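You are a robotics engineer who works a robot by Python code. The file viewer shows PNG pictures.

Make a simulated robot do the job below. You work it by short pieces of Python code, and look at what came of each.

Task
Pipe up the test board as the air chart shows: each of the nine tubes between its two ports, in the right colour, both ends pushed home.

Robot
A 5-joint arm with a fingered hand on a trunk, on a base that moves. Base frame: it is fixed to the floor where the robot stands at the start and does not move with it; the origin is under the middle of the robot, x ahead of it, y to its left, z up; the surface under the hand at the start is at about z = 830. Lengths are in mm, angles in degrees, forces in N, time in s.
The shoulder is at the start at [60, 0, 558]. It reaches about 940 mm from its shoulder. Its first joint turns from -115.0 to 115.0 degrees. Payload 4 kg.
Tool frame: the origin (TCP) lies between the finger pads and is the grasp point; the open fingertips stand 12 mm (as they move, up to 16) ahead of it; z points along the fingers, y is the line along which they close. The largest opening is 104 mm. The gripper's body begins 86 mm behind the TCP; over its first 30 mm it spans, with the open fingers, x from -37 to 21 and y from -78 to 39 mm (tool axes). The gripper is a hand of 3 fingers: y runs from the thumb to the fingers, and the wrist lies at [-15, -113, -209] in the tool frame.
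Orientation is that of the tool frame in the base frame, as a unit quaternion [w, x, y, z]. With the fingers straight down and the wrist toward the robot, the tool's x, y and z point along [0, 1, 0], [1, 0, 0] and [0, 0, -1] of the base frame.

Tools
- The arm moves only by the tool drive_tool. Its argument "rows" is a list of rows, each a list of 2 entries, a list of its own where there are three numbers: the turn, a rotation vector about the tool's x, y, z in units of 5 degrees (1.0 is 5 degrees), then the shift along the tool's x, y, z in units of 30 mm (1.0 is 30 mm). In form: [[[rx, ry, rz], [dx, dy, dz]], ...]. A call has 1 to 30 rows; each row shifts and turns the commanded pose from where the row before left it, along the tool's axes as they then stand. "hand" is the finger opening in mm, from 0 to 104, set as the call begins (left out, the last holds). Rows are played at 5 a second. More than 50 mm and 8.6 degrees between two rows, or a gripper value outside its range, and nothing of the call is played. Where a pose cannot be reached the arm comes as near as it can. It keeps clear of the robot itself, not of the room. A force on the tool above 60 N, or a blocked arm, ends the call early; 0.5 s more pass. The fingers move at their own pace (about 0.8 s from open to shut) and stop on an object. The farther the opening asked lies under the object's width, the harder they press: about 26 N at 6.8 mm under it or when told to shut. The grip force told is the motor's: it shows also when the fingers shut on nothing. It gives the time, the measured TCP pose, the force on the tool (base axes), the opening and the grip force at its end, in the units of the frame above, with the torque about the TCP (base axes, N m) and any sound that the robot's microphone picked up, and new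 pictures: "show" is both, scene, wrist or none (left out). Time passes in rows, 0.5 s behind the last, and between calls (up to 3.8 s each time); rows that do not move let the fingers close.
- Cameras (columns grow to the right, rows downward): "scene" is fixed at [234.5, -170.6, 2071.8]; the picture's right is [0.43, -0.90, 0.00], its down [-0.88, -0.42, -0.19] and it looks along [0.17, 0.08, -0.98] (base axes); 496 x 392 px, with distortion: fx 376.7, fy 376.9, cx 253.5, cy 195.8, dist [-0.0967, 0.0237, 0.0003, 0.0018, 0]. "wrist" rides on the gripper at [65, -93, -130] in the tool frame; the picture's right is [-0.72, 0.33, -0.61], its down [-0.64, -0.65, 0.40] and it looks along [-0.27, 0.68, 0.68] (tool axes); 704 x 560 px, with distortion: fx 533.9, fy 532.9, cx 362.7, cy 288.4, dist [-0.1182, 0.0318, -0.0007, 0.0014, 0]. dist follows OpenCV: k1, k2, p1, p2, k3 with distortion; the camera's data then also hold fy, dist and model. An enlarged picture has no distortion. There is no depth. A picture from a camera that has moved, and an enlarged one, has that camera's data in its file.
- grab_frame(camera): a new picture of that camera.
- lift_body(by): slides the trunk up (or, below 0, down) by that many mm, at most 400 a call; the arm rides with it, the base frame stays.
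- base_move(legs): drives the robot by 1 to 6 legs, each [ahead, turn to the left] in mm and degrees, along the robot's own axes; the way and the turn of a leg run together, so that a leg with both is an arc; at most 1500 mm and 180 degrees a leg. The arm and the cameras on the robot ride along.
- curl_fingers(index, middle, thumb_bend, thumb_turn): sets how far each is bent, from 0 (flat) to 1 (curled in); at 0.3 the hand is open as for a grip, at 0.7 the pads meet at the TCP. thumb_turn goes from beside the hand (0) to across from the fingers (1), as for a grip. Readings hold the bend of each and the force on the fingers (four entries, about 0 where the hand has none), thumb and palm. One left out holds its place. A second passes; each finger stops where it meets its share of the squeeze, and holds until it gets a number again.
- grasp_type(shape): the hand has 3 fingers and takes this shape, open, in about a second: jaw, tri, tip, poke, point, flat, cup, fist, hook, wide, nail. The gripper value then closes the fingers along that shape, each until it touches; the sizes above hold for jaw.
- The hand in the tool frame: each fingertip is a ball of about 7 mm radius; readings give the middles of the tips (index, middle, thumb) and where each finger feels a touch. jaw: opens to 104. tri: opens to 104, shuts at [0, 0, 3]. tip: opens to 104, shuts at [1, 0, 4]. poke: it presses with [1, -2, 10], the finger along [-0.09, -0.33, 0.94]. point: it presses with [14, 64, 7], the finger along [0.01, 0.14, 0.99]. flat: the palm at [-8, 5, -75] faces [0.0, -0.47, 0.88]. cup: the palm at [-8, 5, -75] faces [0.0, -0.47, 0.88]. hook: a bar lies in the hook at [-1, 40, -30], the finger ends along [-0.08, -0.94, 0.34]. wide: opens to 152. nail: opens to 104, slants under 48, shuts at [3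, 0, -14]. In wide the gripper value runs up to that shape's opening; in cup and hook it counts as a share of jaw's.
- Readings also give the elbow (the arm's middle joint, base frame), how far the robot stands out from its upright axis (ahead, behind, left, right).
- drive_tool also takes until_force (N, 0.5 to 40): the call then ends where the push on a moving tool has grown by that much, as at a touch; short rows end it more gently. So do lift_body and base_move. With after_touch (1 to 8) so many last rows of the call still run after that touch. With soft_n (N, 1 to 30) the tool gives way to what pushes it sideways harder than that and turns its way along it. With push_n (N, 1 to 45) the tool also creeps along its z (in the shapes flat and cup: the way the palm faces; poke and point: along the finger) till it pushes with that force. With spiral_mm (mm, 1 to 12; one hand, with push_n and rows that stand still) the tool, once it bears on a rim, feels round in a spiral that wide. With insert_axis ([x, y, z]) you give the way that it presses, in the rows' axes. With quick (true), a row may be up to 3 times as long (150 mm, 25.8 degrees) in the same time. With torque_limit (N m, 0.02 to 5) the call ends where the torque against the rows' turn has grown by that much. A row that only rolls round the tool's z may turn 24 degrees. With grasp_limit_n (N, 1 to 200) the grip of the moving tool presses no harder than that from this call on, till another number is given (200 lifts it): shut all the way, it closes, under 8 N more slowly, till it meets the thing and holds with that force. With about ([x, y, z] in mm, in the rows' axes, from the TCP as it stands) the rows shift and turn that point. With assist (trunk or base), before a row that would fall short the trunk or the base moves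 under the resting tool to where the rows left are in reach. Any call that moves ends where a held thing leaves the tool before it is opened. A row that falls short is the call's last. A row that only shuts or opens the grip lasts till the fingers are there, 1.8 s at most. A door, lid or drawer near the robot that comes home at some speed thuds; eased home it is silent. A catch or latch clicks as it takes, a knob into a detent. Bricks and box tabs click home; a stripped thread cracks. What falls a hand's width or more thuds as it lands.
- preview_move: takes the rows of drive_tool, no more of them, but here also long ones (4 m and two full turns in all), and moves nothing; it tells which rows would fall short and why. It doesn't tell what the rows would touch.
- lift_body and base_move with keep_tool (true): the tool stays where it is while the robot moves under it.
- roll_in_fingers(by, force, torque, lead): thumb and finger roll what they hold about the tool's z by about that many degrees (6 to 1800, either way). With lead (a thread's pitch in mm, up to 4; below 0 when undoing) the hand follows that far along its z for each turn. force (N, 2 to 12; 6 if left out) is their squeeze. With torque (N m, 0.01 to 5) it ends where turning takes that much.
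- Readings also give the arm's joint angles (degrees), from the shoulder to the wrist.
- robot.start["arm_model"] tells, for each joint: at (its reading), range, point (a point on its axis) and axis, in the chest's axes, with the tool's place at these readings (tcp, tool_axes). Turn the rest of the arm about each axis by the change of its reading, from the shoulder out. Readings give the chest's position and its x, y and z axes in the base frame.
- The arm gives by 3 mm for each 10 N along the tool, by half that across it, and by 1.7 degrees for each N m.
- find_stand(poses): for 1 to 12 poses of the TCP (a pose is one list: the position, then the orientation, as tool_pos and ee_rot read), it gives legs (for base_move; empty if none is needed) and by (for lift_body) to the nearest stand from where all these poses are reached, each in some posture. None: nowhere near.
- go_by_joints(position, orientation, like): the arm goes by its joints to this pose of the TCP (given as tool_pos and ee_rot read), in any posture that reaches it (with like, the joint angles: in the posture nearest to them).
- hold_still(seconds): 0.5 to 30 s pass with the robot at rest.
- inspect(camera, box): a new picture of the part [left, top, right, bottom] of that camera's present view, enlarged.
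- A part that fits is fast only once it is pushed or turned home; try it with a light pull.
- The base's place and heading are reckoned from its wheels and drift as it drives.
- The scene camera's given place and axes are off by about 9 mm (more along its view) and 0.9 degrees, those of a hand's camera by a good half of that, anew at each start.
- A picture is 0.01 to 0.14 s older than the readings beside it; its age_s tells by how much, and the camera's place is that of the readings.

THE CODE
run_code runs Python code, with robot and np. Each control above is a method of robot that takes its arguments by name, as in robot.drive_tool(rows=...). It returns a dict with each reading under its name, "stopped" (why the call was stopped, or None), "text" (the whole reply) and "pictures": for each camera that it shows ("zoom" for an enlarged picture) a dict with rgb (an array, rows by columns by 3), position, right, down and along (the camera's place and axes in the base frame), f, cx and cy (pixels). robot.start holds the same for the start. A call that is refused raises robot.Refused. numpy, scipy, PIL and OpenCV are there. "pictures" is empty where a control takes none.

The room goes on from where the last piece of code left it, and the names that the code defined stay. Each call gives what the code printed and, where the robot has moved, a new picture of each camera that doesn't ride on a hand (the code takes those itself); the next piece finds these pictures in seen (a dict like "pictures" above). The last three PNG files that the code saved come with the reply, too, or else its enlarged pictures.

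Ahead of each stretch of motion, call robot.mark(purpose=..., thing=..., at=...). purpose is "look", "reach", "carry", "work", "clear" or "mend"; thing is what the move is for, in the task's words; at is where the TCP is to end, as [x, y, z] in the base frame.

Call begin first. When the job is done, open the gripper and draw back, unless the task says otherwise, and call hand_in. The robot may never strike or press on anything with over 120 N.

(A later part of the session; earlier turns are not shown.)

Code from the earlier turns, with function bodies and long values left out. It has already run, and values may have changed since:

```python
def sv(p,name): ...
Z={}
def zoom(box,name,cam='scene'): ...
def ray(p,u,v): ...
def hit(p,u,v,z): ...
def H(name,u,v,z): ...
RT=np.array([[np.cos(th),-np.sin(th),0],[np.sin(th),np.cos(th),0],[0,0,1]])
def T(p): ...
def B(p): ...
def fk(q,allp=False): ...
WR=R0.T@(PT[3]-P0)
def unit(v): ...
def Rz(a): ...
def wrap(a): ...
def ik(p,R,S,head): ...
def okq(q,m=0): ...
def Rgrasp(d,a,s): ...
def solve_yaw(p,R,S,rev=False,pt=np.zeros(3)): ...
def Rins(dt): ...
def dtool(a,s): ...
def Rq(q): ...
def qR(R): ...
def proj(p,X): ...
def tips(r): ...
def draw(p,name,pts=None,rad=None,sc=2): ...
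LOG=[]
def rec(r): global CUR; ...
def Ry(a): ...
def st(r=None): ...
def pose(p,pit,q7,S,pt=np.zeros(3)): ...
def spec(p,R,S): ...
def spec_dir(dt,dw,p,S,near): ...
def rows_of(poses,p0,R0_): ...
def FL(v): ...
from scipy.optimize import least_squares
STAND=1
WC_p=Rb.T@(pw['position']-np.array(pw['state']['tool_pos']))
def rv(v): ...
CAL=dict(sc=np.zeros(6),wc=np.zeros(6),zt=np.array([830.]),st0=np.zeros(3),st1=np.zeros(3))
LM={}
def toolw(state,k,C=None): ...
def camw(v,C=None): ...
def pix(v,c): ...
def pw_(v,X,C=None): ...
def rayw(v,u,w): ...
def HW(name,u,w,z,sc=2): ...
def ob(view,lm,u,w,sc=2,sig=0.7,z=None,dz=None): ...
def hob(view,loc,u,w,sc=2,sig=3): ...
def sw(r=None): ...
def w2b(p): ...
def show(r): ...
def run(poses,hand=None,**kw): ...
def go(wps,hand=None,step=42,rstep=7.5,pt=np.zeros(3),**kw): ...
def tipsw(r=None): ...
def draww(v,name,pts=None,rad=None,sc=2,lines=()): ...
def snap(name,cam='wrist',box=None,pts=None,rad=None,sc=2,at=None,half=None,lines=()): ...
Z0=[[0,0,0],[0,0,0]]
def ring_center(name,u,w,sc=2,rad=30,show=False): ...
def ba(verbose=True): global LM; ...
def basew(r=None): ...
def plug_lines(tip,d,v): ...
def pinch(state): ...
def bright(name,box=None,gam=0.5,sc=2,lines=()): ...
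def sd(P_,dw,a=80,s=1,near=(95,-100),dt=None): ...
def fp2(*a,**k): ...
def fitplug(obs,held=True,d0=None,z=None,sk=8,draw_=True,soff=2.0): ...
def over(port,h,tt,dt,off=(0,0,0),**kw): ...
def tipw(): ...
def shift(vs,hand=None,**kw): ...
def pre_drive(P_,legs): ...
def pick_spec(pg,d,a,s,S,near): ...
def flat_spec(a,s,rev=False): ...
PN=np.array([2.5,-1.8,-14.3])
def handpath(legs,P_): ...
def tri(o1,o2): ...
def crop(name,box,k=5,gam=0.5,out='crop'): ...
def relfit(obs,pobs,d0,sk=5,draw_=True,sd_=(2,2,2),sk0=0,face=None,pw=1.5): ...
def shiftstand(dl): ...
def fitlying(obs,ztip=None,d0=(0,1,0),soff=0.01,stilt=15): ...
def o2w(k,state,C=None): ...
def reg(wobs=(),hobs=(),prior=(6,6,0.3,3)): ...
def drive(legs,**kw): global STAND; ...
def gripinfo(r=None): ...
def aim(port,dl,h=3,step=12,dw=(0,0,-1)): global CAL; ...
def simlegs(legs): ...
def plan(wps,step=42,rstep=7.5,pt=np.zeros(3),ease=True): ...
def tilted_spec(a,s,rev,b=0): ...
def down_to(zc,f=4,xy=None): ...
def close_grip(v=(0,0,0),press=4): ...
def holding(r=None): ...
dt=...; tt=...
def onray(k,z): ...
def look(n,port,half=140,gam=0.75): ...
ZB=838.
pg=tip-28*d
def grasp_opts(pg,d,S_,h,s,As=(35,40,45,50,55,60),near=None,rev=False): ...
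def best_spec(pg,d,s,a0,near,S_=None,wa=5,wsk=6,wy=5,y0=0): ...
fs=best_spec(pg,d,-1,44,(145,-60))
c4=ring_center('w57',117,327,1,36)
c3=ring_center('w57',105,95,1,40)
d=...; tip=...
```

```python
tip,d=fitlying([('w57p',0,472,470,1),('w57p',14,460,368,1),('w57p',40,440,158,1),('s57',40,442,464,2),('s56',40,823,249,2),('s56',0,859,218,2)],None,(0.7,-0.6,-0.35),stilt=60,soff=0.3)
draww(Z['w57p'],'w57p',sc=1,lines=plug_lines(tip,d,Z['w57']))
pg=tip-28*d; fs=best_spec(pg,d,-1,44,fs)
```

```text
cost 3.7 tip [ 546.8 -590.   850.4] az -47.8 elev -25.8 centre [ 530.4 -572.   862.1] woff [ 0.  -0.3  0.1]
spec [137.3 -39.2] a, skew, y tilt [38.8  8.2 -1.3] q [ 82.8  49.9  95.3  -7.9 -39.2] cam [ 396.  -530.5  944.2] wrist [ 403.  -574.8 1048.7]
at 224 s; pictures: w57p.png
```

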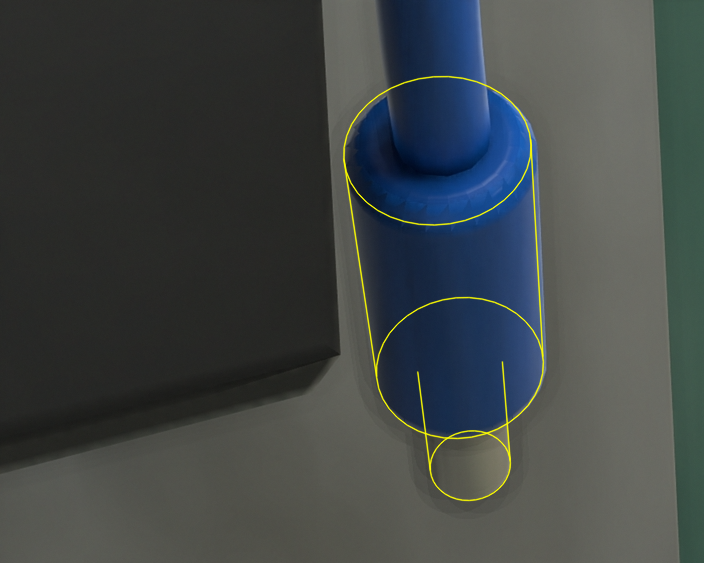

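```python
fs=best_spec(pg,d,-1,42,fs,wy=12,wsk=4,wa=2)
R_=pose(pg,*fs,sw()[2],PN)[1]; nout=unit(R_[:,2]-d*(R_[:,2]@d))
r=go([(pg-18*nout,*fs),(pg,*fs)],pt=PN,step=12,until_force=3); print(tipsw(),pg)
snap('w58',at=pg,half=110,sc=1,pts=tipsw(),rad=7,lines=plug_lines(tip,d,Z['w57'])[:3]); snap('s58','scene',at=pg,half=30,pts=tipsw(),rad=7);
```

```text
spec [152.7 -53.5] a, skew, y tilt [ 41.3   4.1 -18.5] q [ 82.1  53.2  82.5  17.  -53.5] cam [ 413.1 -542.6  971.1] wrist [ 454.4 -564.6 1074.8]
t 225.8 stop None | p [ 532.6 -578.6  851.4] spec [152.8 -53.2] F [0.2 0.4 0.6] M [-10. -18.   0.] gap 22.3 grip 0.0 ff [0.1, 0.1, 0.1, 0.1, 0.0, 0.1]
   > joints allow a turn about the tool's z of: [0.0, 0.0]
[[ 542.7 -558.7  856.9]
 [ 533.4 -563.7  898. ]
 [ 517.4 -583.8  869.5]] [ 529.8 -571.3  862.5]
at 226 s; pictures: scene, w58.png, s58.png
```

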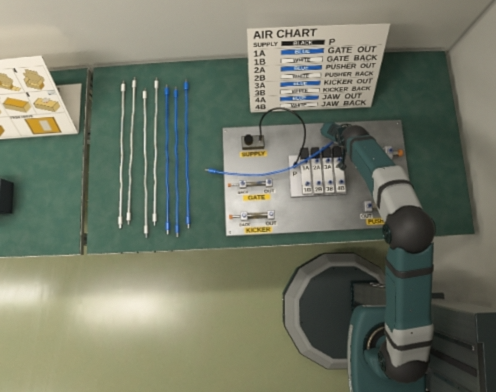

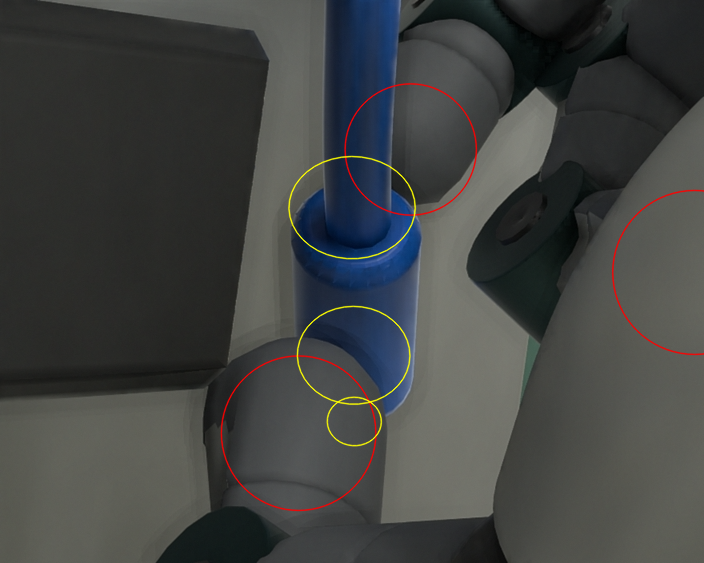

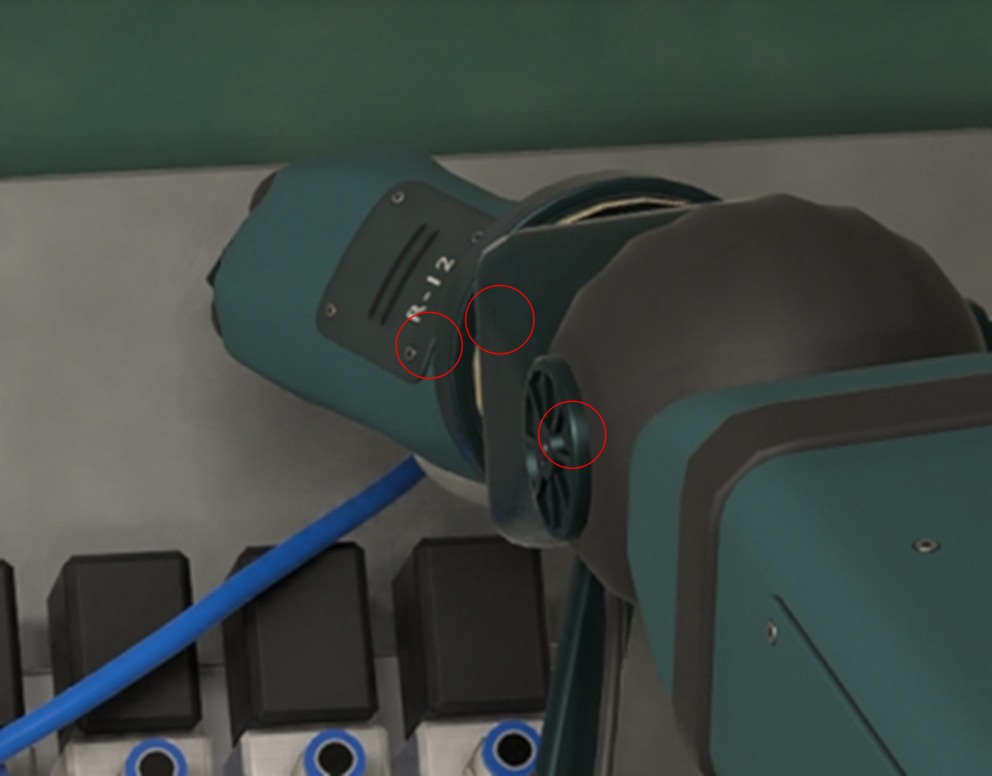

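```python
print(CAL)
print(sw())
print(CUR.keys() if isinstance(CUR,dict) else CUR)
print(tt,dt,tip,d,pg,fs)
```

```text
{'sc': array([ 3.4, -5. , -6.2, -1. , -0.1,  0. ]), 'wc': array([ 2. , -7. ,  0.9, -0.1,  0.3, -0.3]), 'zt': array([833.8]), 'st0': array([-0.,  0.,  0.]), 'st1': array([-18.5, -10.4,  -1.4]), 'st2': array([ -6.2, -12.2,  -1. ]), 'st3': array([-20.3, -10. ,  -1.6]), 'st4': array([-20.3, -10. ,  -1.6]), 'st5': array([-11.6, -11.9,  -1.2,  -1.1]), 'st6': array([-1.6, -3.6, -1.2,  0.7]), 'st7': array([-12.4,  -3.3,  -1.2,   0.7]), 'st8': array([-21.7,  -3.4,  -2.1,  -0.6])}
(array([ 532.6, -578.6,  851.4]), array([[-0.8,  0.7,  0.1],
       [ 0.5,  0.7, -0.5],
       [-0.4, -0.3, -0.9]]), array([-112.5, -605.6, 1129. ]), np.float64(86.21591109248388))
dict_keys(['stopped', 'text', 'clock', 'tool_pos', 'ee_rot', 'wrist_force', 'ft_torque', 'finger_gap', 'grip_force', 'shape', 'bend', 'finger forces', 'fingertips', 'joint angles', 'elbow', "joints allow a turn about the tool's z of", 'trunk travel left (down, up)', 'robot x, y, heading', 'stands out', 'chest position', 'chest axes', 'pictures'])
[20.4 -9.3  9.1] [ 0.7 -0.2  0.7] [ 546.8 -590.   850.4] [ 0.6 -0.7 -0.4] [ 529.8 -571.3  862.5] (np.float64(152.71154754422514), np.float64(-53.47004653639211))
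at 226 s; pictures: none, as the robot has not moved
```

```python
p,R,S,hd=sw(); g=p+R@PN; print(g, R@[0,0,1], R@[0,1,0])
snap('w59',sc=1)
snap('w59z',at=g,half=90,sc=1,lines=plug_lines(tip,d,Z['w59'])); bright('w59z',sc=1,gam=0.7,lines=plug_lines(tip,d,Z['w59']))
snap('s59','scene',box=[0,0,496,392])
import os
os.utime('w59.png')
```

```text
[ 528.4 -571.7  863.6] [ 0.1 -0.5 -0.9] [ 0.7  0.7 -0.3]
at 226 s; pictures: w59zb.png, s59.png, w59.png
```

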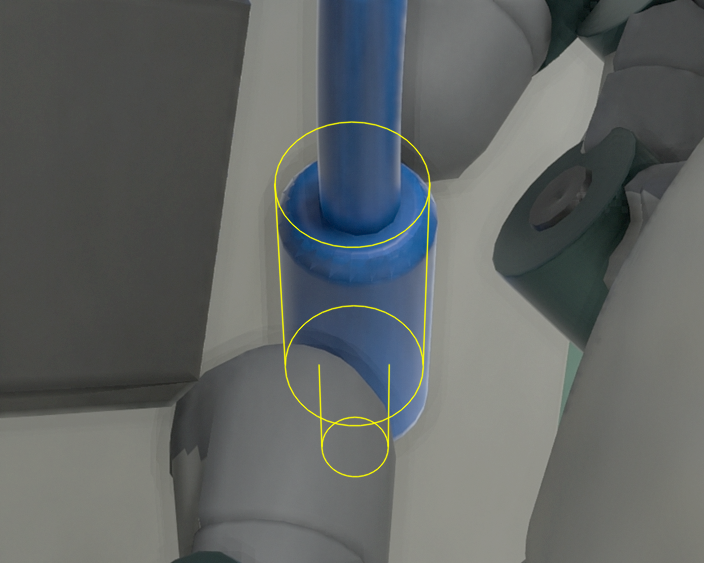

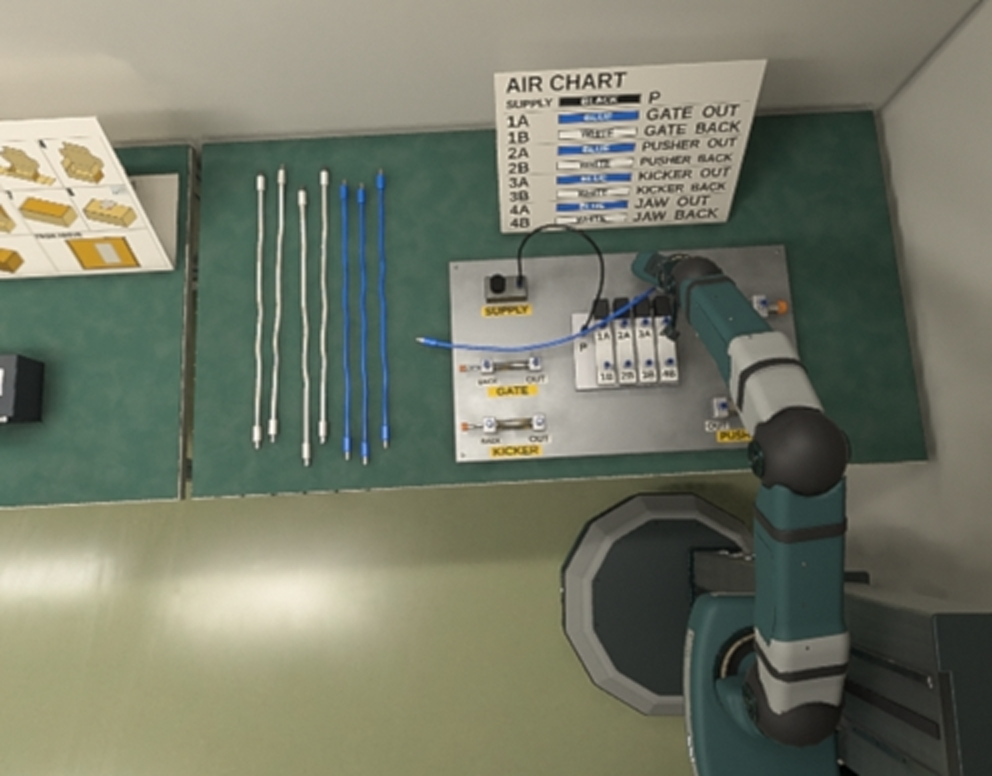

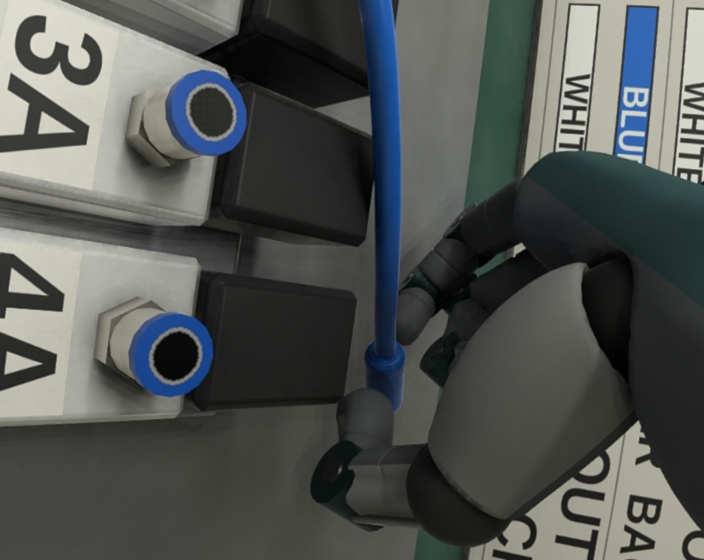

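```python
p,R,S,hd=sw(); g=p+R@PN
robot.mark(purpose='mend',thing='blue tube for 4A',at=w2b(p+3*d))
r=shift([1.5*d,3*d],hand=16)
gripinfo()
snap('w60z',at=sw()[0]+sw()[1]@PN,half=90,sc=None); bright('w60z',sc=1,gam=0.7,lines=plug_lines(tip+3*d,d,Z['w60z']))
```

```text
t 226.7 stop None | p [ 534.2 -578.8  849.3] spec [152.6 -53.1] F [0.3 0.5 0.1] M [-18.  10.  20.] gap 14.9 grip 0.0 ff [0.1, 0.1, 0.1, 0.0, 0.0, 0.1]
   > joints allow a turn about the tool's z of: [0.0, 0.0]
226.7 gap 14.9 grip 0.0 ff 0.1 0.0 balls 26.3
at 227 s; pictures: scene, w60zb.png
```

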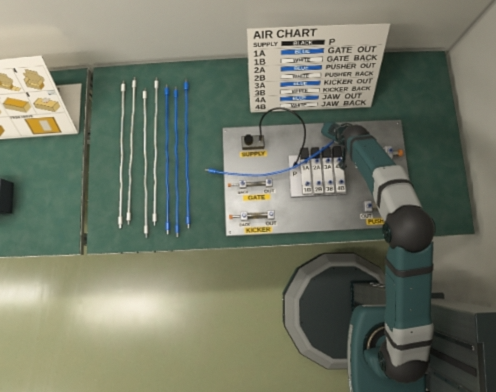

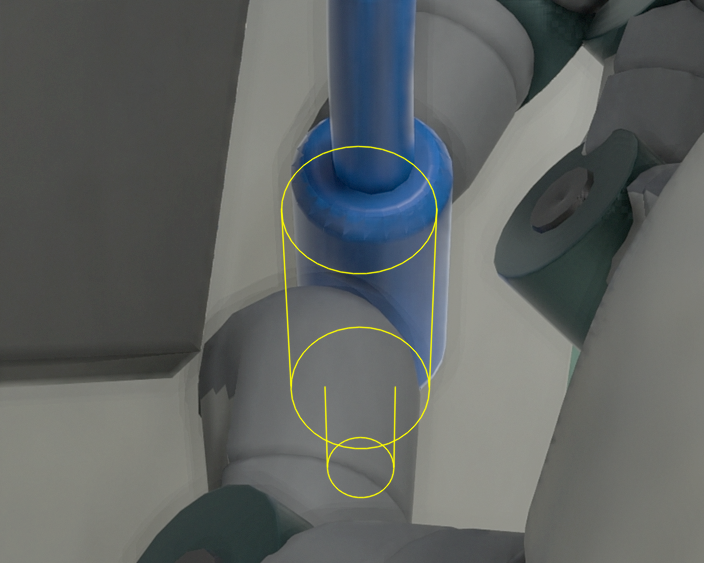

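```python
r=rec(robot.drive_tool(rows=[Z0]*2,hand=0,grasp_limit_n=200)); show(r); gripinfo()
snap('w61z',at=sw()[0]+sw()[1]@PN,half=90,sc=None); bright('w61z',sc=1,gam=0.7)
print(r.get('touch'), r['fingertips'])
```

```text
t 228.1 stop None | p [ 534.1 -578.7  849.5] spec [152.6 -53.1] F [-0.4  0.2  0.4] M [ 26. -14.  10.] gap 7.2 grip 12.1 ff [9.4, 0.0, 0.0, 0.1, 9.4, 0.0]
   > mean force: [-0.21, 0.11, 0.16]
   > touch: [[2.8, 6.2, -15.9], -, [2.5, -5.0, -17.9]]
   > joints allow a turn about the tool's z of: [0.0, 0.0]
228.1 gap 7.2 grip 12.1 ff 9.4 9.4 balls 21.0 touch-centre [-0.4  1.3 -2.4]
[[2.8, 6.2, -15.9], None, [2.5, -5.0, -17.9]] [[3.2, 9.8, -13.8], [-7.9, -3.9, -53.9], [2.9, -11.2, -15.1]]
at 228 s; pictures: scene, w61zb.png
```

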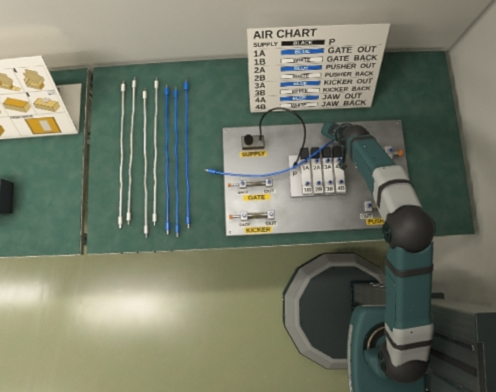

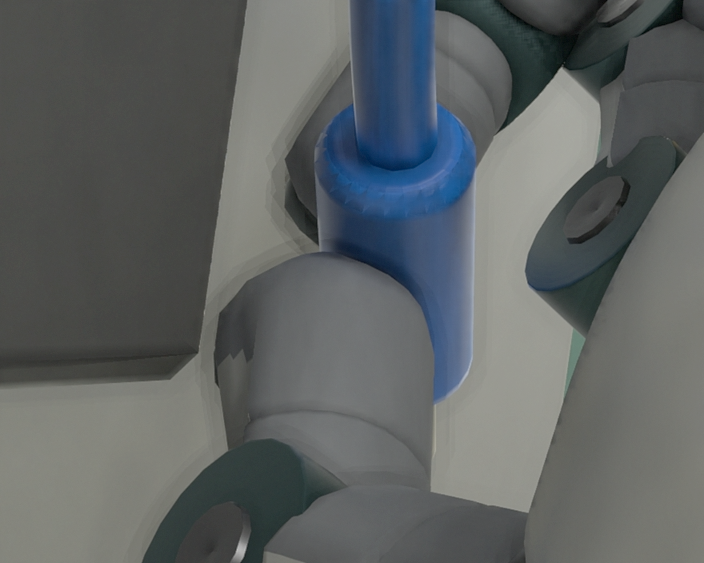

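```python
tt,dt=fitplug([('w61z',40,394,160,1),('w61z',None,394,0,1),('w61z',14,397,350,1)],d0=dtool(41,-1),sk=4)
p,R,S,hd=sw()
for near in [(110,59),(130,40),(90,80),(150,0)]:
    w=sd(LM['A4']+[0,0,20],[0,0,-1],dt=dt,near=near); pp,RR=pose(*w,S,tt)
    print(w,ik(pp,RR,S,hd),'cam',pp+RR@WC_p,'wrist',pp+RR@WR,'x',RR[:,0],'y',RR[:,1],'z',RR[:,2])
```

```text
fit cost 0.9 tip [ 549.7 -588.4  852.1] d [ 60. -68. -41.] tilt from down 65.8 az -48.6 scene off [-0. -0.] scale 0.997
  in tool: tip [-18.    2.7   3.6] a -42.7 skew 3.1 pinch from tip 29.2
(array([ 442.2, -558.1,  919. ]), np.float64(128.21452937662994), np.float64(59.52326792199368)) (array([ 84.3,  31.9, 125.8, -29.5,  59.5]), np.float64(6.198158844799398e-15)) cam [ 357.4 -523.4 1081.1] wrist [ 267.3 -592.8 1083.5] x [0.5 0.5 0.7] y [ 0.7 -0.7 -0.1] z [ 0.4  0.5 -0.7]
(array([ 442.2, -558.1,  919. ]), np.float64(128.21453339866017), np.float64(59.52326680802976)) (array([ 84.3,  31.9, 125.8, -29.5,  59.5]), np.float64(2.0710014865404486e-15)) cam [ 357.4 -523.4 1081.1] wrist [ 267.3 -592.8 1083.5] x [0.5 0.5 0.7] y [ 0.7 -0.7 -0.1] z [ 0.4  0.5 -0.7]
(array([ 442.2, -558.1,  919. ]), np.float64(128.21453327880653), np.float64(59.523266735873676)) (array([ 84.3,  31.9, 125.8, -29.5,  59.5]), np.float64(-4.368550235767963e-15)) cam [ 357.4 -523.4 1081.1] wrist [ 267.3 -592.8 1083.5] x [0.5 0.5 0.7] y [ 0.7 -0.7 -0.1] z [ 0.4  0.5 -0.7]
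(array([ 442.2, -558.1,  919. ]), np.float64(128.21453339865516), np.float64(59.52326680803351)) (array([ 84.3,  31.9, 125.8, -29.5,  59.5]), np.float64(-2.897398223300168e-15)) cam [ 357.4 -523.4 1081.1] wrist [ 267.3 -592.8 1083.5] x [0.5 0.5 0.7] y [ 0.7 -0.7 -0.1] z [ 0.4  0.5 -0.7]
at 228 s; pictures: w61zf.png
```

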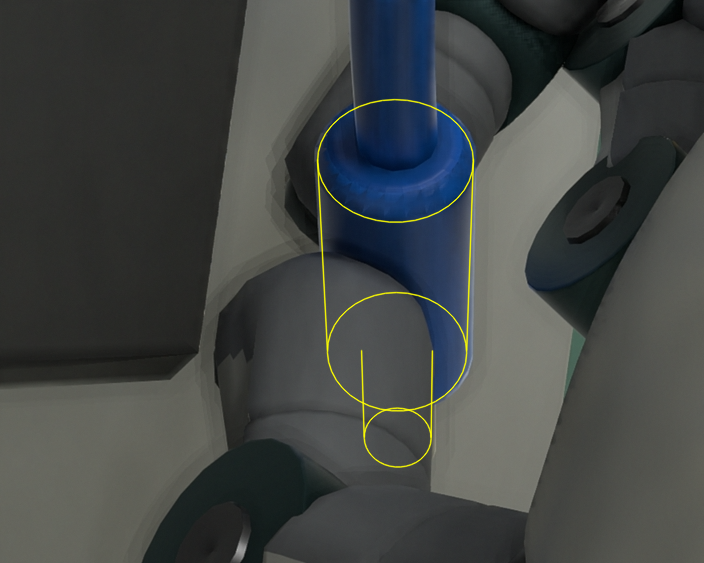

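```python
w=sd(LM['A4']+[0,0,20],[0,0,-1],dt=dt,near=(128,59))
robot.mark(purpose='carry',thing='blue tube, first end to 4A',at=w2b(pose(*w,sw()[2],tt)[0]))
t0=tipw()
r=go([(t0+[-3,2,45],151,-47),([505,-570,942],141,0),([452,-560,935],130,50),w],pt=tt,rstep=6.5); gripinfo()
snap('w62',sc=1); look(62,'A4')
```

```text
t 232.8 stop None | p [ 447.6 -549.9  933.3] spec [128.8  59.2] F [-0.3  0.3  0.2] M [ -4.  14. -20.] gap 0.3 grip 22.0 ff [0.0, 1.7, 0.0, 0.0, 0.0, 0.0]
   > touch: [-, [-7.7, 3.3, -30.2], -]
   > joints allow a turn about the tool's z of: [0.0, 0.0]
232.8 gap 0.3 grip 22.0 ff 0.0 0.0 balls 10.3
at 234 s; pictures: scene, w62.png, w62b.png, s62.png
```

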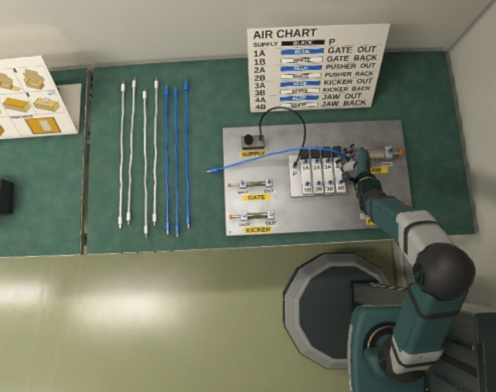

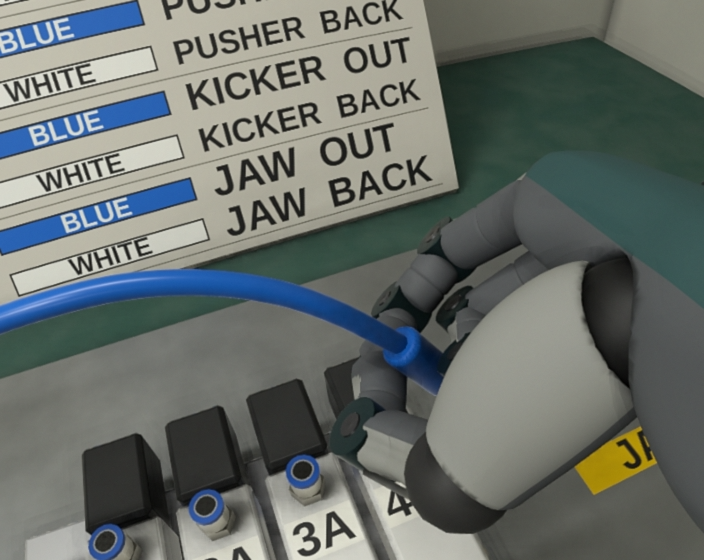

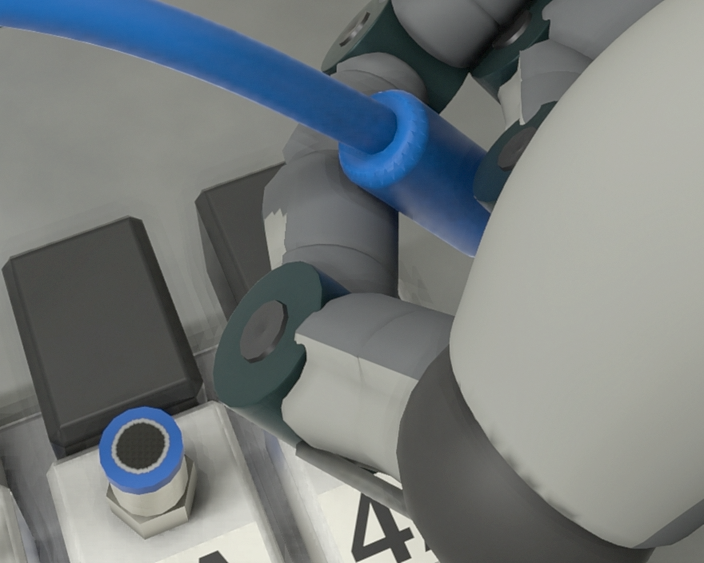

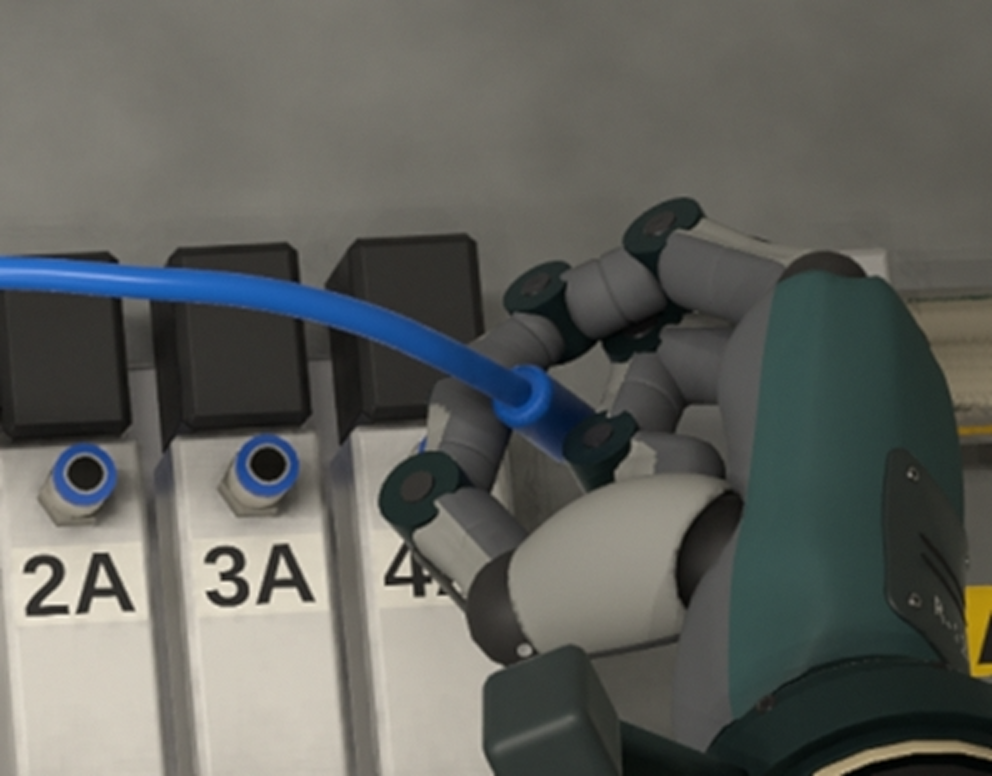

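```python
for i,r in enumerate(LOG):
    t=r.get('touch')
    if 'fingertips' not in r: continue
    f=np.array(r['fingertips'])
    if r['grip_force']>1 or (t and any(x is not None for x in t)):
        R_=RT.T@Rq(r['ee_rot'])
        s='%3d t%.1f %s gap %.1f grip %.1f ff %s'%(i,r['clock'],r['shape'],r['finger_gap'],r['grip_force'],[r['finger forces'][k] for k in (0,1,4)])
        s+=' I %s T %s'%(f[0],f[2])
        if t: s+=' ti %s tt %s'%(None if t[0] is None else np.array(t[0])-f[0],None if t[2] is None else np.array(t[2])-f[2])
        s+=' z %.0f'%r['tool_pos'][2]
        print(s.replace('  ',' ').replace('  ',' '))
```

```text
7 t32.3 nail gap 5.3 grip 26.8 ff [21.4, 0.0, 22.5] I [ 3.8 7.8 -14.2] T [ 2.5 -11.8 -15.6] ti [ 0.2 -3.9 2.1] tt [0.3 3.7 3.1] z 825
 8 t34.7 nail gap 3.7 grip 26.0 ff [21.8, 0.0, 21.5] I [ 3.4 7.6 -13.2] T [ 1.8 -12.7 -14.7] ti [ 1.1 -5.2 1.7] tt [0.5 5.3 1.5] z 1077
 9 t36.8 nail gap 3.7 grip 26.4 ff [22.1, 0.2, 21.5] I [ 3.4 7.6 -13.2] T [ 1.8 -12.7 -14.7] ti [ 0.5 -4.2 1. ] tt [1.2 4.3 1.4] z 1196
 10 t40.0 nail gap 3.0 grip 26.0 ff [24.1, 0.0, 22.6] I [ 3.6 7.1 -14.1] T [ 2. -12.2 -14.9] ti [-0.9 -4.2 2.5] tt [0.9 4.5 2.5] z 1390
 11 t46.9 nail gap 3.0 grip 25.7 ff [24.2, 0.0, 22.4] I [ 3.6 7.1 -14.1] T [ 2. -12.2 -14.9] ti [-0.6 -4. 2. ] tt [0.6 4.7 1.5] z 1388
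 12 t52.9 nail gap 2.0 grip 26.3 ff [24.4, 0.0, 22.1] I [ 4.2 6.9 -12.8] T [ 2. -12.2 -14.9] ti [-0.7 -2.8 0.8] tt [1.3 5.3 2.8] z 1285
 13 t61.2 nail gap 2.3 grip 25.6 ff [24.7, 0.0, 25.1] I [ 4.2 6.9 -12.8] T [ 3. -12. -14.8] ti [-1.9 -4. 0.4] tt [-0.7 4.6 2.4] z 956
 14 t65.5 nail gap 2.3 grip 26.0 ff [24.9, 0.0, 25.4] I [ 4.2 6.9 -12.8] T [ 3. -12. -14.8] ti [-0.5 -4.4 0.7] tt [1.5 4.9 3. ] z 1308
 15 t74.5 nail gap 2.5 grip 25.4 ff [26.8, 0.0, 26.2] I [ 4.2 6.9 -12.8] T [ 1.9 -12. -14.9] ti [-2.7 -4.4 1.7] tt [2.2 3.8 2.2] z 1308
 16 t76.2 nail gap 3.9 grip 9.1 ff [10.2, 0.0, 9.7] I [ 3.6 6.5 -14.2] T [ 1.3 -13.8 -15.2] ti [-1.6 -3.8 3.1] tt [2. 5.9 3. ] z 1308
 17 t81.1 nail gap 3.4 grip 26.6 ff [22.8, 0.1, 22.0] I [ 3.2 7.9 -13.2] T [ 4.2 -12.2 -16. ] ti [-2.9 -4.5 3.3] tt [-1.7 4.1 6.4] z 1307
 18 t85.7 nail gap 2.8 grip 26.4 ff [23.7, 0.1, 23.3] I [ 3.2 7.9 -13.2] T [ 4.2 -12.2 -16. ] ti [-1.1 -3.9 4.4] tt [-1.3 4.5 5.6] z 928
 19 t86.7 nail gap 2.8 grip 25.8 ff [23.8, 0.0, 23.5] I [ 3.2 7.9 -13.2] T [ 4.2 -12.2 -16. ] ti [-1.5 -4.4 3. ] tt [-1.4 5. 5.5] z 903
 20 t89.2 nail gap 2.4 grip 26.2 ff [24.4, 0.1, 23.7] I [ 3.2 7.9 -13.2] T [ 2.5 -12.5 -15.6] ti [-1.8 -4.4 4.3] tt [0.6 6.2 5.1] z 893
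 21 t92.1 nail gap 3.3 grip 26.0 ff [27.5, 0.1, 26.1] I [ 3.2 7.9 -13.2] T [ 1.5 -11.1 -15.6] ti [-1. -4.1 2.7] tt [0.3 3.7 4.8] z 884
 22 t94.0 nail gap 4.4 grip 26.0 ff [28.8, 0.0, 30.7] I [ 2.8 9.1 -13. ] T [ -0.5 -11.3 -16.8] ti [-0.1 -4.7 4.1] tt [1.6 4.5 5.5] z 876
 23 t95.3 nail gap 2.6 grip 26.0 ff [25.9, 0.0, 23.7] I [ 2.9 9.1 -11.5] T [ 0.7 -11.2 -16.2] ti [ 0.6 -4.9 3.7] tt [1.9 4.6 3.9] z 879
 32 t112.3 tip gap 3.1 grip 25.7 ff [0.0, 0.0, 0.1] I [1.5 2.3 2.5] T [ 0.7 -6.3 1.5] z 847
 38 t121.1 nail gap 9.3 grip 21.5 ff [20.2, 0.0, 20.1] I [ 5.5 10.7 -14.4] T [ 2.9 -11.1 -16. ] ti [-1.3 -5.2 5.8] tt [1.9 5.3 5.8] z 828
 39 t122.4 nail gap 7.8 grip 11.8 ff [9.4, 0.0, 9.4] I [ 2.6 11.1 -13.4] T [ 2.9 -11.1 -16. ] ti [ 1.3 -5.2 2.1] tt [0.2 6.2 4.4] z 845
 40 t122.7 nail gap 7.8 grip 11.6 ff [9.5, 0.0, 9.5] I [ 2.6 11.1 -13.4] T [ 2.9 -11.1 -16. ] ti [ 0.5 -5.2 2.6] tt [0.5 5.9 5. ] z 845
 41 t123.4 nail gap 7.7 grip 5.2 ff [4.6, 0.1, 4.5] I [ 3.9 11. -13.9] T [ 2.9 -11.1 -16. ] ti [-2. -5.1 1.6] tt [0.4 5.5 4. ] z 845
 42 t124.2 nail gap 7.2 grip 11.9 ff [9.5, 0.1, 9.8] I [ 2.8 9.7 -14.3] T [ 2.9 -11.1 -16. ] ti [ 0.4 -3.6 3.7] tt [0.9 6.3 5. ] z 845
 43 t125.1 nail gap 7.1 grip 11.5 ff [9.6, 0.0, 9.7] I [ 3.5 9.8 -13.8] T [ 2.9 -11.1 -16. ] ti [ 1.2 -3.4 3.5] tt [0.7 4.9 4.8] z 829
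 45 t127.5 nail gap 16.0 grip 0.0 ff [0.4, 0.1, 0.6] I [ 3. 15.7 -12.9] T [ 3.4 -11.5 -14. ] ti None tt [-5.2 -3.7 6.6] z 826
 46 t128.5 nail gap 12.5 grip 5.6 ff [1.2, 0.0, 1.9] I [ 2.6 12.9 -14.6] T [ 3.2 -11.2 -15.7] ti [-0.9 -4.1 -0.3] tt [1.6 6.2 2.2] z 824
 47 t129.7 nail gap 8.5 grip 11.7 ff [17.3, 0.0, 16.4] I [ 2.4 10.9 -14.6] T [ 3. -9.1 -15.7] ti [ 1.6 -2.7 1.7] tt [2.4 5.4 3.1] z 824
 48 t131.1 nail gap 17.5 grip 0.1 ff [1.0, 0.0, 0.1] I [ 2.7 16.5 -15.5] T [ 3. -15. -16.5] ti [-5.8 2.2 6.3] tt None z 824
 49 t132.0 nail gap 10.7 grip 20.4 ff [10.7, 0.1, 10.1] I [ 3.7 10.1 -15. ] T [ 3.3 -11.5 -16.3] ti [ 0.2 -4. 2.1] tt [3.9 5.3 3.9] z 823
 50 t132.6 nail gap 7.4 grip 16.7 ff [11.9, 0.0, 11.2] I [ 3.5 9.9 -14.1] T [ 3.3 -11.5 -16.3] ti [ 0.4 -3.6 1. ] tt [1.1 5.8 2.8] z 824
 51 t133.1 nail gap 7.1 grip 26.0 ff [21.1, 0.0, 19.9] I [ 3.5 9.9 -14.1] T [ 3.3 -11.5 -16.3] ti [ 0.7 -4.4 2.6] tt [1.9 5.9 4.3] z 823
 52 t133.6 nail gap 6.0 grip 26.4 ff [21.2, 0.0, 20.6] I [ 3.1 10.6 -14. ] T [ 3.3 -11.5 -16.3] ti [-0.1 -4.9 3.3] tt [1.3 5.6 4.2] z 824
 53 t134.1 nail gap 6.0 grip 25.7 ff [21.6, 0.0, 21.2] I [ 4.4 10. -14.5] T [ 3.3 -11.5 -16.3] ti [-0.1 -4.4 3.4] tt [1.6 5.4 4.4] z 824
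 54 t136.8 nail gap 4.5 grip 11.8 ff [19.1, 0.1, 18.0] I [ 2.6 9.1 -13.9] T [ 2.9 -11.7 -14.1] ti [ 0.6 -3.7 1.7] tt [-0.3 5.7 1.6] z 1000
 55 t137.2 nail gap 5.2 grip 11.7 ff [11.2, 0.1, 10.6] I [ 2.6 9.1 -13.9] T [ 2.2 -11.6 -14.9] ti [ 0.9 -3.7 1.5] tt [-0.1 6.1 1.7] z 1000
 56 t144.7 nail gap 3.0 grip 12.0 ff [9.5, 0.1, 9.5] I [ 4.2 8.7 -14.5] T [ 3.2 -9.6 -14.1] ti [-2.8 -4.1 6. ] tt [-2.8 2.7 6.1] z 999
 57 t151.5 nail gap 2.2 grip 11.9 ff [9.0, 0.0, 8.9] I [ 2.7 7.2 -13.1] T [ 2.7 -9.2 -14.8] ti [-3. -2.3 5. ] tt [-3.1 3.1 7.1] z 957
 58 t153.3 nail gap 2.2 grip 11.7 ff [9.1, 0.0, 8.9] I [ 2.7 7.2 -13.1] T [ 2.7 -9.2 -14.8] ti [-2.1 -1.9 5.3] tt [-3. 2.7 6.5] z 919
 59 t155.5 nail gap 0.1 grip 17.3 ff [0.0, 0.0, 0.0] I [ 5.8 3.9 -14.5] T [ 3.2 -6.9 -15.9] z 916
 62 t162.1 nail gap 24.1 grip 0.0 ff [0.7, 0.1, 0.1] I [ 2.8 19.5 -13.6] T [ 2. -20.2 -14.4] ti [-6.2 3.6 5.9] tt None z 826
 63 t163.6 nail gap 21.2 grip 0.1 ff [3.0, 0.1, 2.5] I [ 1.4 17.8 -13.8] T [ 2.5 -17.9 -14.6] ti [-4.6 3.4 5.5] tt [-4.5 -2.9 7.2] z 826
 64 t164.3 nail gap 9.9 grip 9.2 ff [3.5, 0.0, 4.2] I [ 3. 9.6 -12.7] T [ 3.7 -15.7 -13.7] ti [-3. 0.5 3.7] tt [-4.7 -0.1 4.9] z 826
 65 t164.9 nail gap 5.6 grip 26.1 ff [24.9, 0.0, 22.8] I [ 2.9 7.5 -12.5] T [ 3. -12.5 -15.8] ti [ 0.8 -1.9 4.3] tt [1.3 4.8 4. ] z 825
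 66 t165.4 nail gap 4.8 grip 25.7 ff [28.2, 0.0, 23.8] I [ 2.9 7.5 -12.5] T [ 1.8 -11.8 -16.6] ti [ 0.7 -2.1 4.5] tt [2.1 4. 4.9] z 825
 67 t166.0 nail gap 4.8 grip 25.9 ff [28.6, 0.1, 24.1] I [ 2.9 7.5 -12.5] T [ 1.8 -11.8 -16.6] ti [ 1.4 -2.8 3.2] tt [1.5 3.3 5.5] z 825
 68 t169.6 nail gap 3.8 grip 11.3 ff [11.3, 0.0, 11.5] I [ 3.5 8.1 -12.8] T [ 2.3 -13. -14.4] ti [-0.7 -3.8 1.4] tt [0.5 5.2 2.3] z 926
 69 t170.5 nail gap 3.5 grip 11.5 ff [11.1, 0.0, 11.1] I [ 5.5 7.7 -13.1] T [ 2.3 -13. -14.4] ti [-0.4 -4.1 3.1] tt [3.2 4.9 2.6] z 916
 70 t172.5 nail gap 3.2 grip 16.9 ff [15.2, 0.1, 18.3] I [ 3.2 8.5 -13.2] T [ 3.2 -13.1 -14.5] ti [ 0.6 -4.5 1.8] tt [1.1 5.1 4.5] z 911
 71 t175.7 nail gap 3.2 grip 25.6 ff [25.6, 0.0, 27.9] I [ 3.7 7.9 -13.4] T [ 1.2 -12. -15.1] ti [-0.2 -3.5 2.6] tt [3.5 4.1 5.6] z 898
 72 t176.8 nail gap 2.1 grip 26.0 ff [23.4, 0.0, 29.8] I [ 4.3 7.1 -12.5] T [ 2.7 -12.3 -14.6] ti [-0.4 -4.2 2.1] tt [4.4 3.7 4.6] z 900
 79 t195.0 nail gap 21.9 grip 0.0 ff [0.0, 0.0, 2.3] I [ 2. 20.2 -14.2] T [ 2.9 -18.5 -15.5] ti None tt [-4.4 -2.6 9.4] z 827
 80 t195.9 nail gap 23.7 grip 0.0 ff [0.3, 0.0, 7.0] I [ 2. 20.2 -14.2] T [ 3.4 -16.5 -16.7] ti None tt [-4.4 -2.2 8.1] z 826
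 81 t197.0 nail gap 7.5 grip 26.4 ff [15.2, 0.1, 15.4] I [ 2.6 9.3 -14. ] T [ 3.6 -13.8 -16.5] ti [ 1.4 -2.9 5.3] tt [-1.1 4.2 3.3] z 825
 82 t197.5 nail gap 5.7 grip 25.9 ff [25.9, 0.1, 27.8] I [ 3.1 9.4 -13.2] T [ 2.7 -12.2 -15.8] ti [ 2.8 -5.2 4.7] tt [1.2 4.7 4.8] z 826
 83 t202.4 nail gap 3.8 grip 17.2 ff [24.1, 0.1, 21.6] I [ 2.9 7.5 -13.2] T [ 3.3 -12.2 -15. ] ti [-0.4 -3.8 1.9] tt [0.6 5.4 4. ] z 1343
 84 t210.9 nail gap 3.9 grip 11.9 ff [12.3, 0.1, 11.4] I [ 2.9 7.5 -13.2] T [ 1.3 -11.8 -16. ] ti [-3.3 -4.4 4.2] tt [0. 4.9 4.2] z 1342
 85 t216.0 nail gap 0.0 grip 17.6 ff [0.0, 0.1, 0.0] I [ 3.7 1.4 -14.1] T [ 1.3 -6.9 -15.8] z 1055
 86 t221.2 nail gap 0.0 grip 25.9 ff [0.0, 0.0, 0.1] I [ 3.7 1.4 -14.1] T [ 1.1 -5.7 -16. ] z 1055
 90 t228.1 nail gap 7.2 grip 12.1 ff [9.4, 0.0, 9.4] I [ 3.2 9.8 -13.8] T [ 2.9 -11.2 -15.1] ti [-0.4 -3.6 -2.1] tt [-0.4 6.2 -2.8] z 850
 91 t232.8 nail gap 0.3 grip 22.0 ff [0.0, 1.7, 0.0] I [ 5. 4.3 -15.5] T [ 3.6 -5.8 -16.8] ti None tt None z 934
at 234 s; pictures: none, as the robot has not moved
```

```python
import linecache
fn=go.__code__.co_filename; print(fn, close_grip.__code__.co_filename)
keys=[k for k in linecache.cache if k[:5]==fn[:5]]
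print(keys)
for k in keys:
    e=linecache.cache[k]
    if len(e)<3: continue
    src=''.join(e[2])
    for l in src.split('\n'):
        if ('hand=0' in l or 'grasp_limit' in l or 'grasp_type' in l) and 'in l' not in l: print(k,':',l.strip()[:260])
for i in (5,6,7,8): print(LOG[i]['text']); print('--')
```

```text
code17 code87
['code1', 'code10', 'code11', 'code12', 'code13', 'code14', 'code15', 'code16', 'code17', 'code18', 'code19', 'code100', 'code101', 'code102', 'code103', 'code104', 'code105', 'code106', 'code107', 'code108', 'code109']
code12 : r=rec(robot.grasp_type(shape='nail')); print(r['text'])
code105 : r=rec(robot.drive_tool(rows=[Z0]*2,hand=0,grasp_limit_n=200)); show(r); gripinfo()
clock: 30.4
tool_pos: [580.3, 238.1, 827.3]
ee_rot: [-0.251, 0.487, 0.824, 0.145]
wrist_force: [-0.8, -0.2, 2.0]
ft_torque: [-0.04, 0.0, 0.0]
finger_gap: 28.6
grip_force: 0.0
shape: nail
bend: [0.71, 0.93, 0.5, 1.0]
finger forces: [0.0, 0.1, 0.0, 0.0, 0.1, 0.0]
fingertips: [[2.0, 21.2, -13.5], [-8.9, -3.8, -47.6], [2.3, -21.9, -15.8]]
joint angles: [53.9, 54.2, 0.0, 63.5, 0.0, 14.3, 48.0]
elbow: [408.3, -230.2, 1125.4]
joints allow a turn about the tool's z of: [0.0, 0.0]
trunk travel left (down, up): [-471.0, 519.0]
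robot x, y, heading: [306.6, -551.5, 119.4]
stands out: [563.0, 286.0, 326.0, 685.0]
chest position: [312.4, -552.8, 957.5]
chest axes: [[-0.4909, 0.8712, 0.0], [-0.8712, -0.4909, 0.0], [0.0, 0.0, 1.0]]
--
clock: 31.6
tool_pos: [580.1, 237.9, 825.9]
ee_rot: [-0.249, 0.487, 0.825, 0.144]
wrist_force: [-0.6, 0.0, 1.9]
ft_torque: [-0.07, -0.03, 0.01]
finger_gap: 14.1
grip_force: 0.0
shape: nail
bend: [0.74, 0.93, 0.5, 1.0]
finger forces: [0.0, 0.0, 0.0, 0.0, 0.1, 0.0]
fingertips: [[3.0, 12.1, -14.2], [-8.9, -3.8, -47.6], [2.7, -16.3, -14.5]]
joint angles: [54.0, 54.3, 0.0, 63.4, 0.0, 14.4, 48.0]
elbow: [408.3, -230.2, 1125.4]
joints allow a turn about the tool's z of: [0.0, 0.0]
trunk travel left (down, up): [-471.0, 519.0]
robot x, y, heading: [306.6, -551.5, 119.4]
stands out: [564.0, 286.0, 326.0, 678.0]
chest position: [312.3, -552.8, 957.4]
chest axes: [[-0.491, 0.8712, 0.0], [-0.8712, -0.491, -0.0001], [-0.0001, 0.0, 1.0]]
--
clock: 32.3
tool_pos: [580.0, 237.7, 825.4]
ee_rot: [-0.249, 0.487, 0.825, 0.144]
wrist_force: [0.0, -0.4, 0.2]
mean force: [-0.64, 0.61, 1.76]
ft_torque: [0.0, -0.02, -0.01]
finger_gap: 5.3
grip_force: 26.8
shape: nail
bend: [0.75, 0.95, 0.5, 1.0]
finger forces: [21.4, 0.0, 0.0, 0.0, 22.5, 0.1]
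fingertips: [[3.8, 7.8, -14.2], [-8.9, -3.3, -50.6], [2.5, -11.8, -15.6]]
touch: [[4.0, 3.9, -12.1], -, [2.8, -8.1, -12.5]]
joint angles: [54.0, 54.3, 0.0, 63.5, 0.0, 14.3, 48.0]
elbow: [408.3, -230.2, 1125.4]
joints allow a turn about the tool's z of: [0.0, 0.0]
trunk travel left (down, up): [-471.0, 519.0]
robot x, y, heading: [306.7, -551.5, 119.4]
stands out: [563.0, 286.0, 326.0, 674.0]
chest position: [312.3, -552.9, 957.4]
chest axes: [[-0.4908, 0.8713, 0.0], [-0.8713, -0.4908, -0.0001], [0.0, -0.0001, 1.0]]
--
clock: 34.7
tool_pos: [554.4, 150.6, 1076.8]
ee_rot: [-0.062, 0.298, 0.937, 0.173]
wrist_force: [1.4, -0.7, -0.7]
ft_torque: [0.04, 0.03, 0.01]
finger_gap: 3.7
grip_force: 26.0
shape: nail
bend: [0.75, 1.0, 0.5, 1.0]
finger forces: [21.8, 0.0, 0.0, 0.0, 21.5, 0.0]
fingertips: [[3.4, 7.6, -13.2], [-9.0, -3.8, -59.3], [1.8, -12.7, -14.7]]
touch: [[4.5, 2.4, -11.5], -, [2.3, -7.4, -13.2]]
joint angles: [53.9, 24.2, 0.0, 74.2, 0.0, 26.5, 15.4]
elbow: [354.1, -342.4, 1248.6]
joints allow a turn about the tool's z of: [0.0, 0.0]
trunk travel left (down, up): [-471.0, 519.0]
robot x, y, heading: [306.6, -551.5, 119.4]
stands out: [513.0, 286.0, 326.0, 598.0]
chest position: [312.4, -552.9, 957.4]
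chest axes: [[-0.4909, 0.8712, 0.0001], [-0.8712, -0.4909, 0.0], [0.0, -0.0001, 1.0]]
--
at 234 s; pictures: none, as the robot has not moved
```

```python
keys=sorted([k for k in linecache.cache if k.startswith('code') and k[4:].isdigit()],key=lambda k:int(k[4:]))
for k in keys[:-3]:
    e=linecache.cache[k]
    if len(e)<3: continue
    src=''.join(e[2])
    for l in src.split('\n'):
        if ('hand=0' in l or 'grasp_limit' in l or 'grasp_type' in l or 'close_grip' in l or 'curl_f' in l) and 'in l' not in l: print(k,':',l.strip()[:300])
print([(i,r['clock']) for i,r in enumerate(LOG)][28:56])
```

```text
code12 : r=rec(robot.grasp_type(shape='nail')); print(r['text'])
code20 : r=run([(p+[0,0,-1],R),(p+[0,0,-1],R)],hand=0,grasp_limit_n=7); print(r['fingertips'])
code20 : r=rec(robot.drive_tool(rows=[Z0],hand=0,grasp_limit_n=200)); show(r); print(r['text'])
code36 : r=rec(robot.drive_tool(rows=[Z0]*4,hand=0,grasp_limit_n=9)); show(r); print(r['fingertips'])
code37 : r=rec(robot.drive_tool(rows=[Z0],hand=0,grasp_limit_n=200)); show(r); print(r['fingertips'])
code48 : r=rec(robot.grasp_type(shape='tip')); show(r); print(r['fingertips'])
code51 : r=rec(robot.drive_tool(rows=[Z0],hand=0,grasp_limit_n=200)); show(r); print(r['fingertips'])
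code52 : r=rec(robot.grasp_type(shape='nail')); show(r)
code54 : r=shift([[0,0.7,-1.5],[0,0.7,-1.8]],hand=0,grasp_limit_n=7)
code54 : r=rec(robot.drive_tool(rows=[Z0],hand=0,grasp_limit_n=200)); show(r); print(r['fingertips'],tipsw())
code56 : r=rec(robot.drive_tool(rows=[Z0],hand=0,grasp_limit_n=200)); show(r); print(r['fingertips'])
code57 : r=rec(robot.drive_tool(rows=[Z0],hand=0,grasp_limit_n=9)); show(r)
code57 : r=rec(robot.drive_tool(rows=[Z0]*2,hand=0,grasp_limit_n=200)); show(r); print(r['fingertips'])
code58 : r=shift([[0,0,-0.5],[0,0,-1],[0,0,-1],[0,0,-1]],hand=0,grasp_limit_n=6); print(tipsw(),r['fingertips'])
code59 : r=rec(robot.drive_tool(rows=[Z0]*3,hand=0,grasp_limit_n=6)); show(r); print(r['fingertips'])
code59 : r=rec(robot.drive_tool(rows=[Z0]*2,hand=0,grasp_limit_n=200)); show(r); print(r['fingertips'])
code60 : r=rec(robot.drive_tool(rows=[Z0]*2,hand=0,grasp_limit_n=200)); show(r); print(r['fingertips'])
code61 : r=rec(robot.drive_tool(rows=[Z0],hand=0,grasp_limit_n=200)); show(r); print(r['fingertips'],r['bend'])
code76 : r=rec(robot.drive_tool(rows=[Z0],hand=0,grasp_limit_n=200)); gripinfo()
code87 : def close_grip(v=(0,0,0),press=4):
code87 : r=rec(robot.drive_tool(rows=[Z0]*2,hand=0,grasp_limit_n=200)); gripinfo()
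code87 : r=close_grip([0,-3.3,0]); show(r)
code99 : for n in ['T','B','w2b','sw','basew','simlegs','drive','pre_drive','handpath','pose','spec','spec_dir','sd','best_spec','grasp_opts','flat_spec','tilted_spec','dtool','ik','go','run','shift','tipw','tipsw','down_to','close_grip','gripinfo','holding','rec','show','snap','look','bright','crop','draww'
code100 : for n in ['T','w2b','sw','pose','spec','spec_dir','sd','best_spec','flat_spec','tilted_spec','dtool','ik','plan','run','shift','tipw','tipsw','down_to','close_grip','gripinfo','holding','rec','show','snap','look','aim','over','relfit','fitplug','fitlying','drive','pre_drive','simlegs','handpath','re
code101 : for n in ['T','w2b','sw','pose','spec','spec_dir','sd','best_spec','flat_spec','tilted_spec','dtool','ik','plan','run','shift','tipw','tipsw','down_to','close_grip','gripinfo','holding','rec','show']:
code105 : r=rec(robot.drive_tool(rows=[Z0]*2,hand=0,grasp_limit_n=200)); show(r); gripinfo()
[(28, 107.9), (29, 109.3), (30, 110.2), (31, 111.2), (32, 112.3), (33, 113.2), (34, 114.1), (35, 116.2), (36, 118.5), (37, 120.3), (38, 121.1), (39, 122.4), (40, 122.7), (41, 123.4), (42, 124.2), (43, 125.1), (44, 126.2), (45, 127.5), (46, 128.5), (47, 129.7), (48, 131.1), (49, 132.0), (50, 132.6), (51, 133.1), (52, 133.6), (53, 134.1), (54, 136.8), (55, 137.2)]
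at 234 s; pictures: none, as the robot has not moved
```

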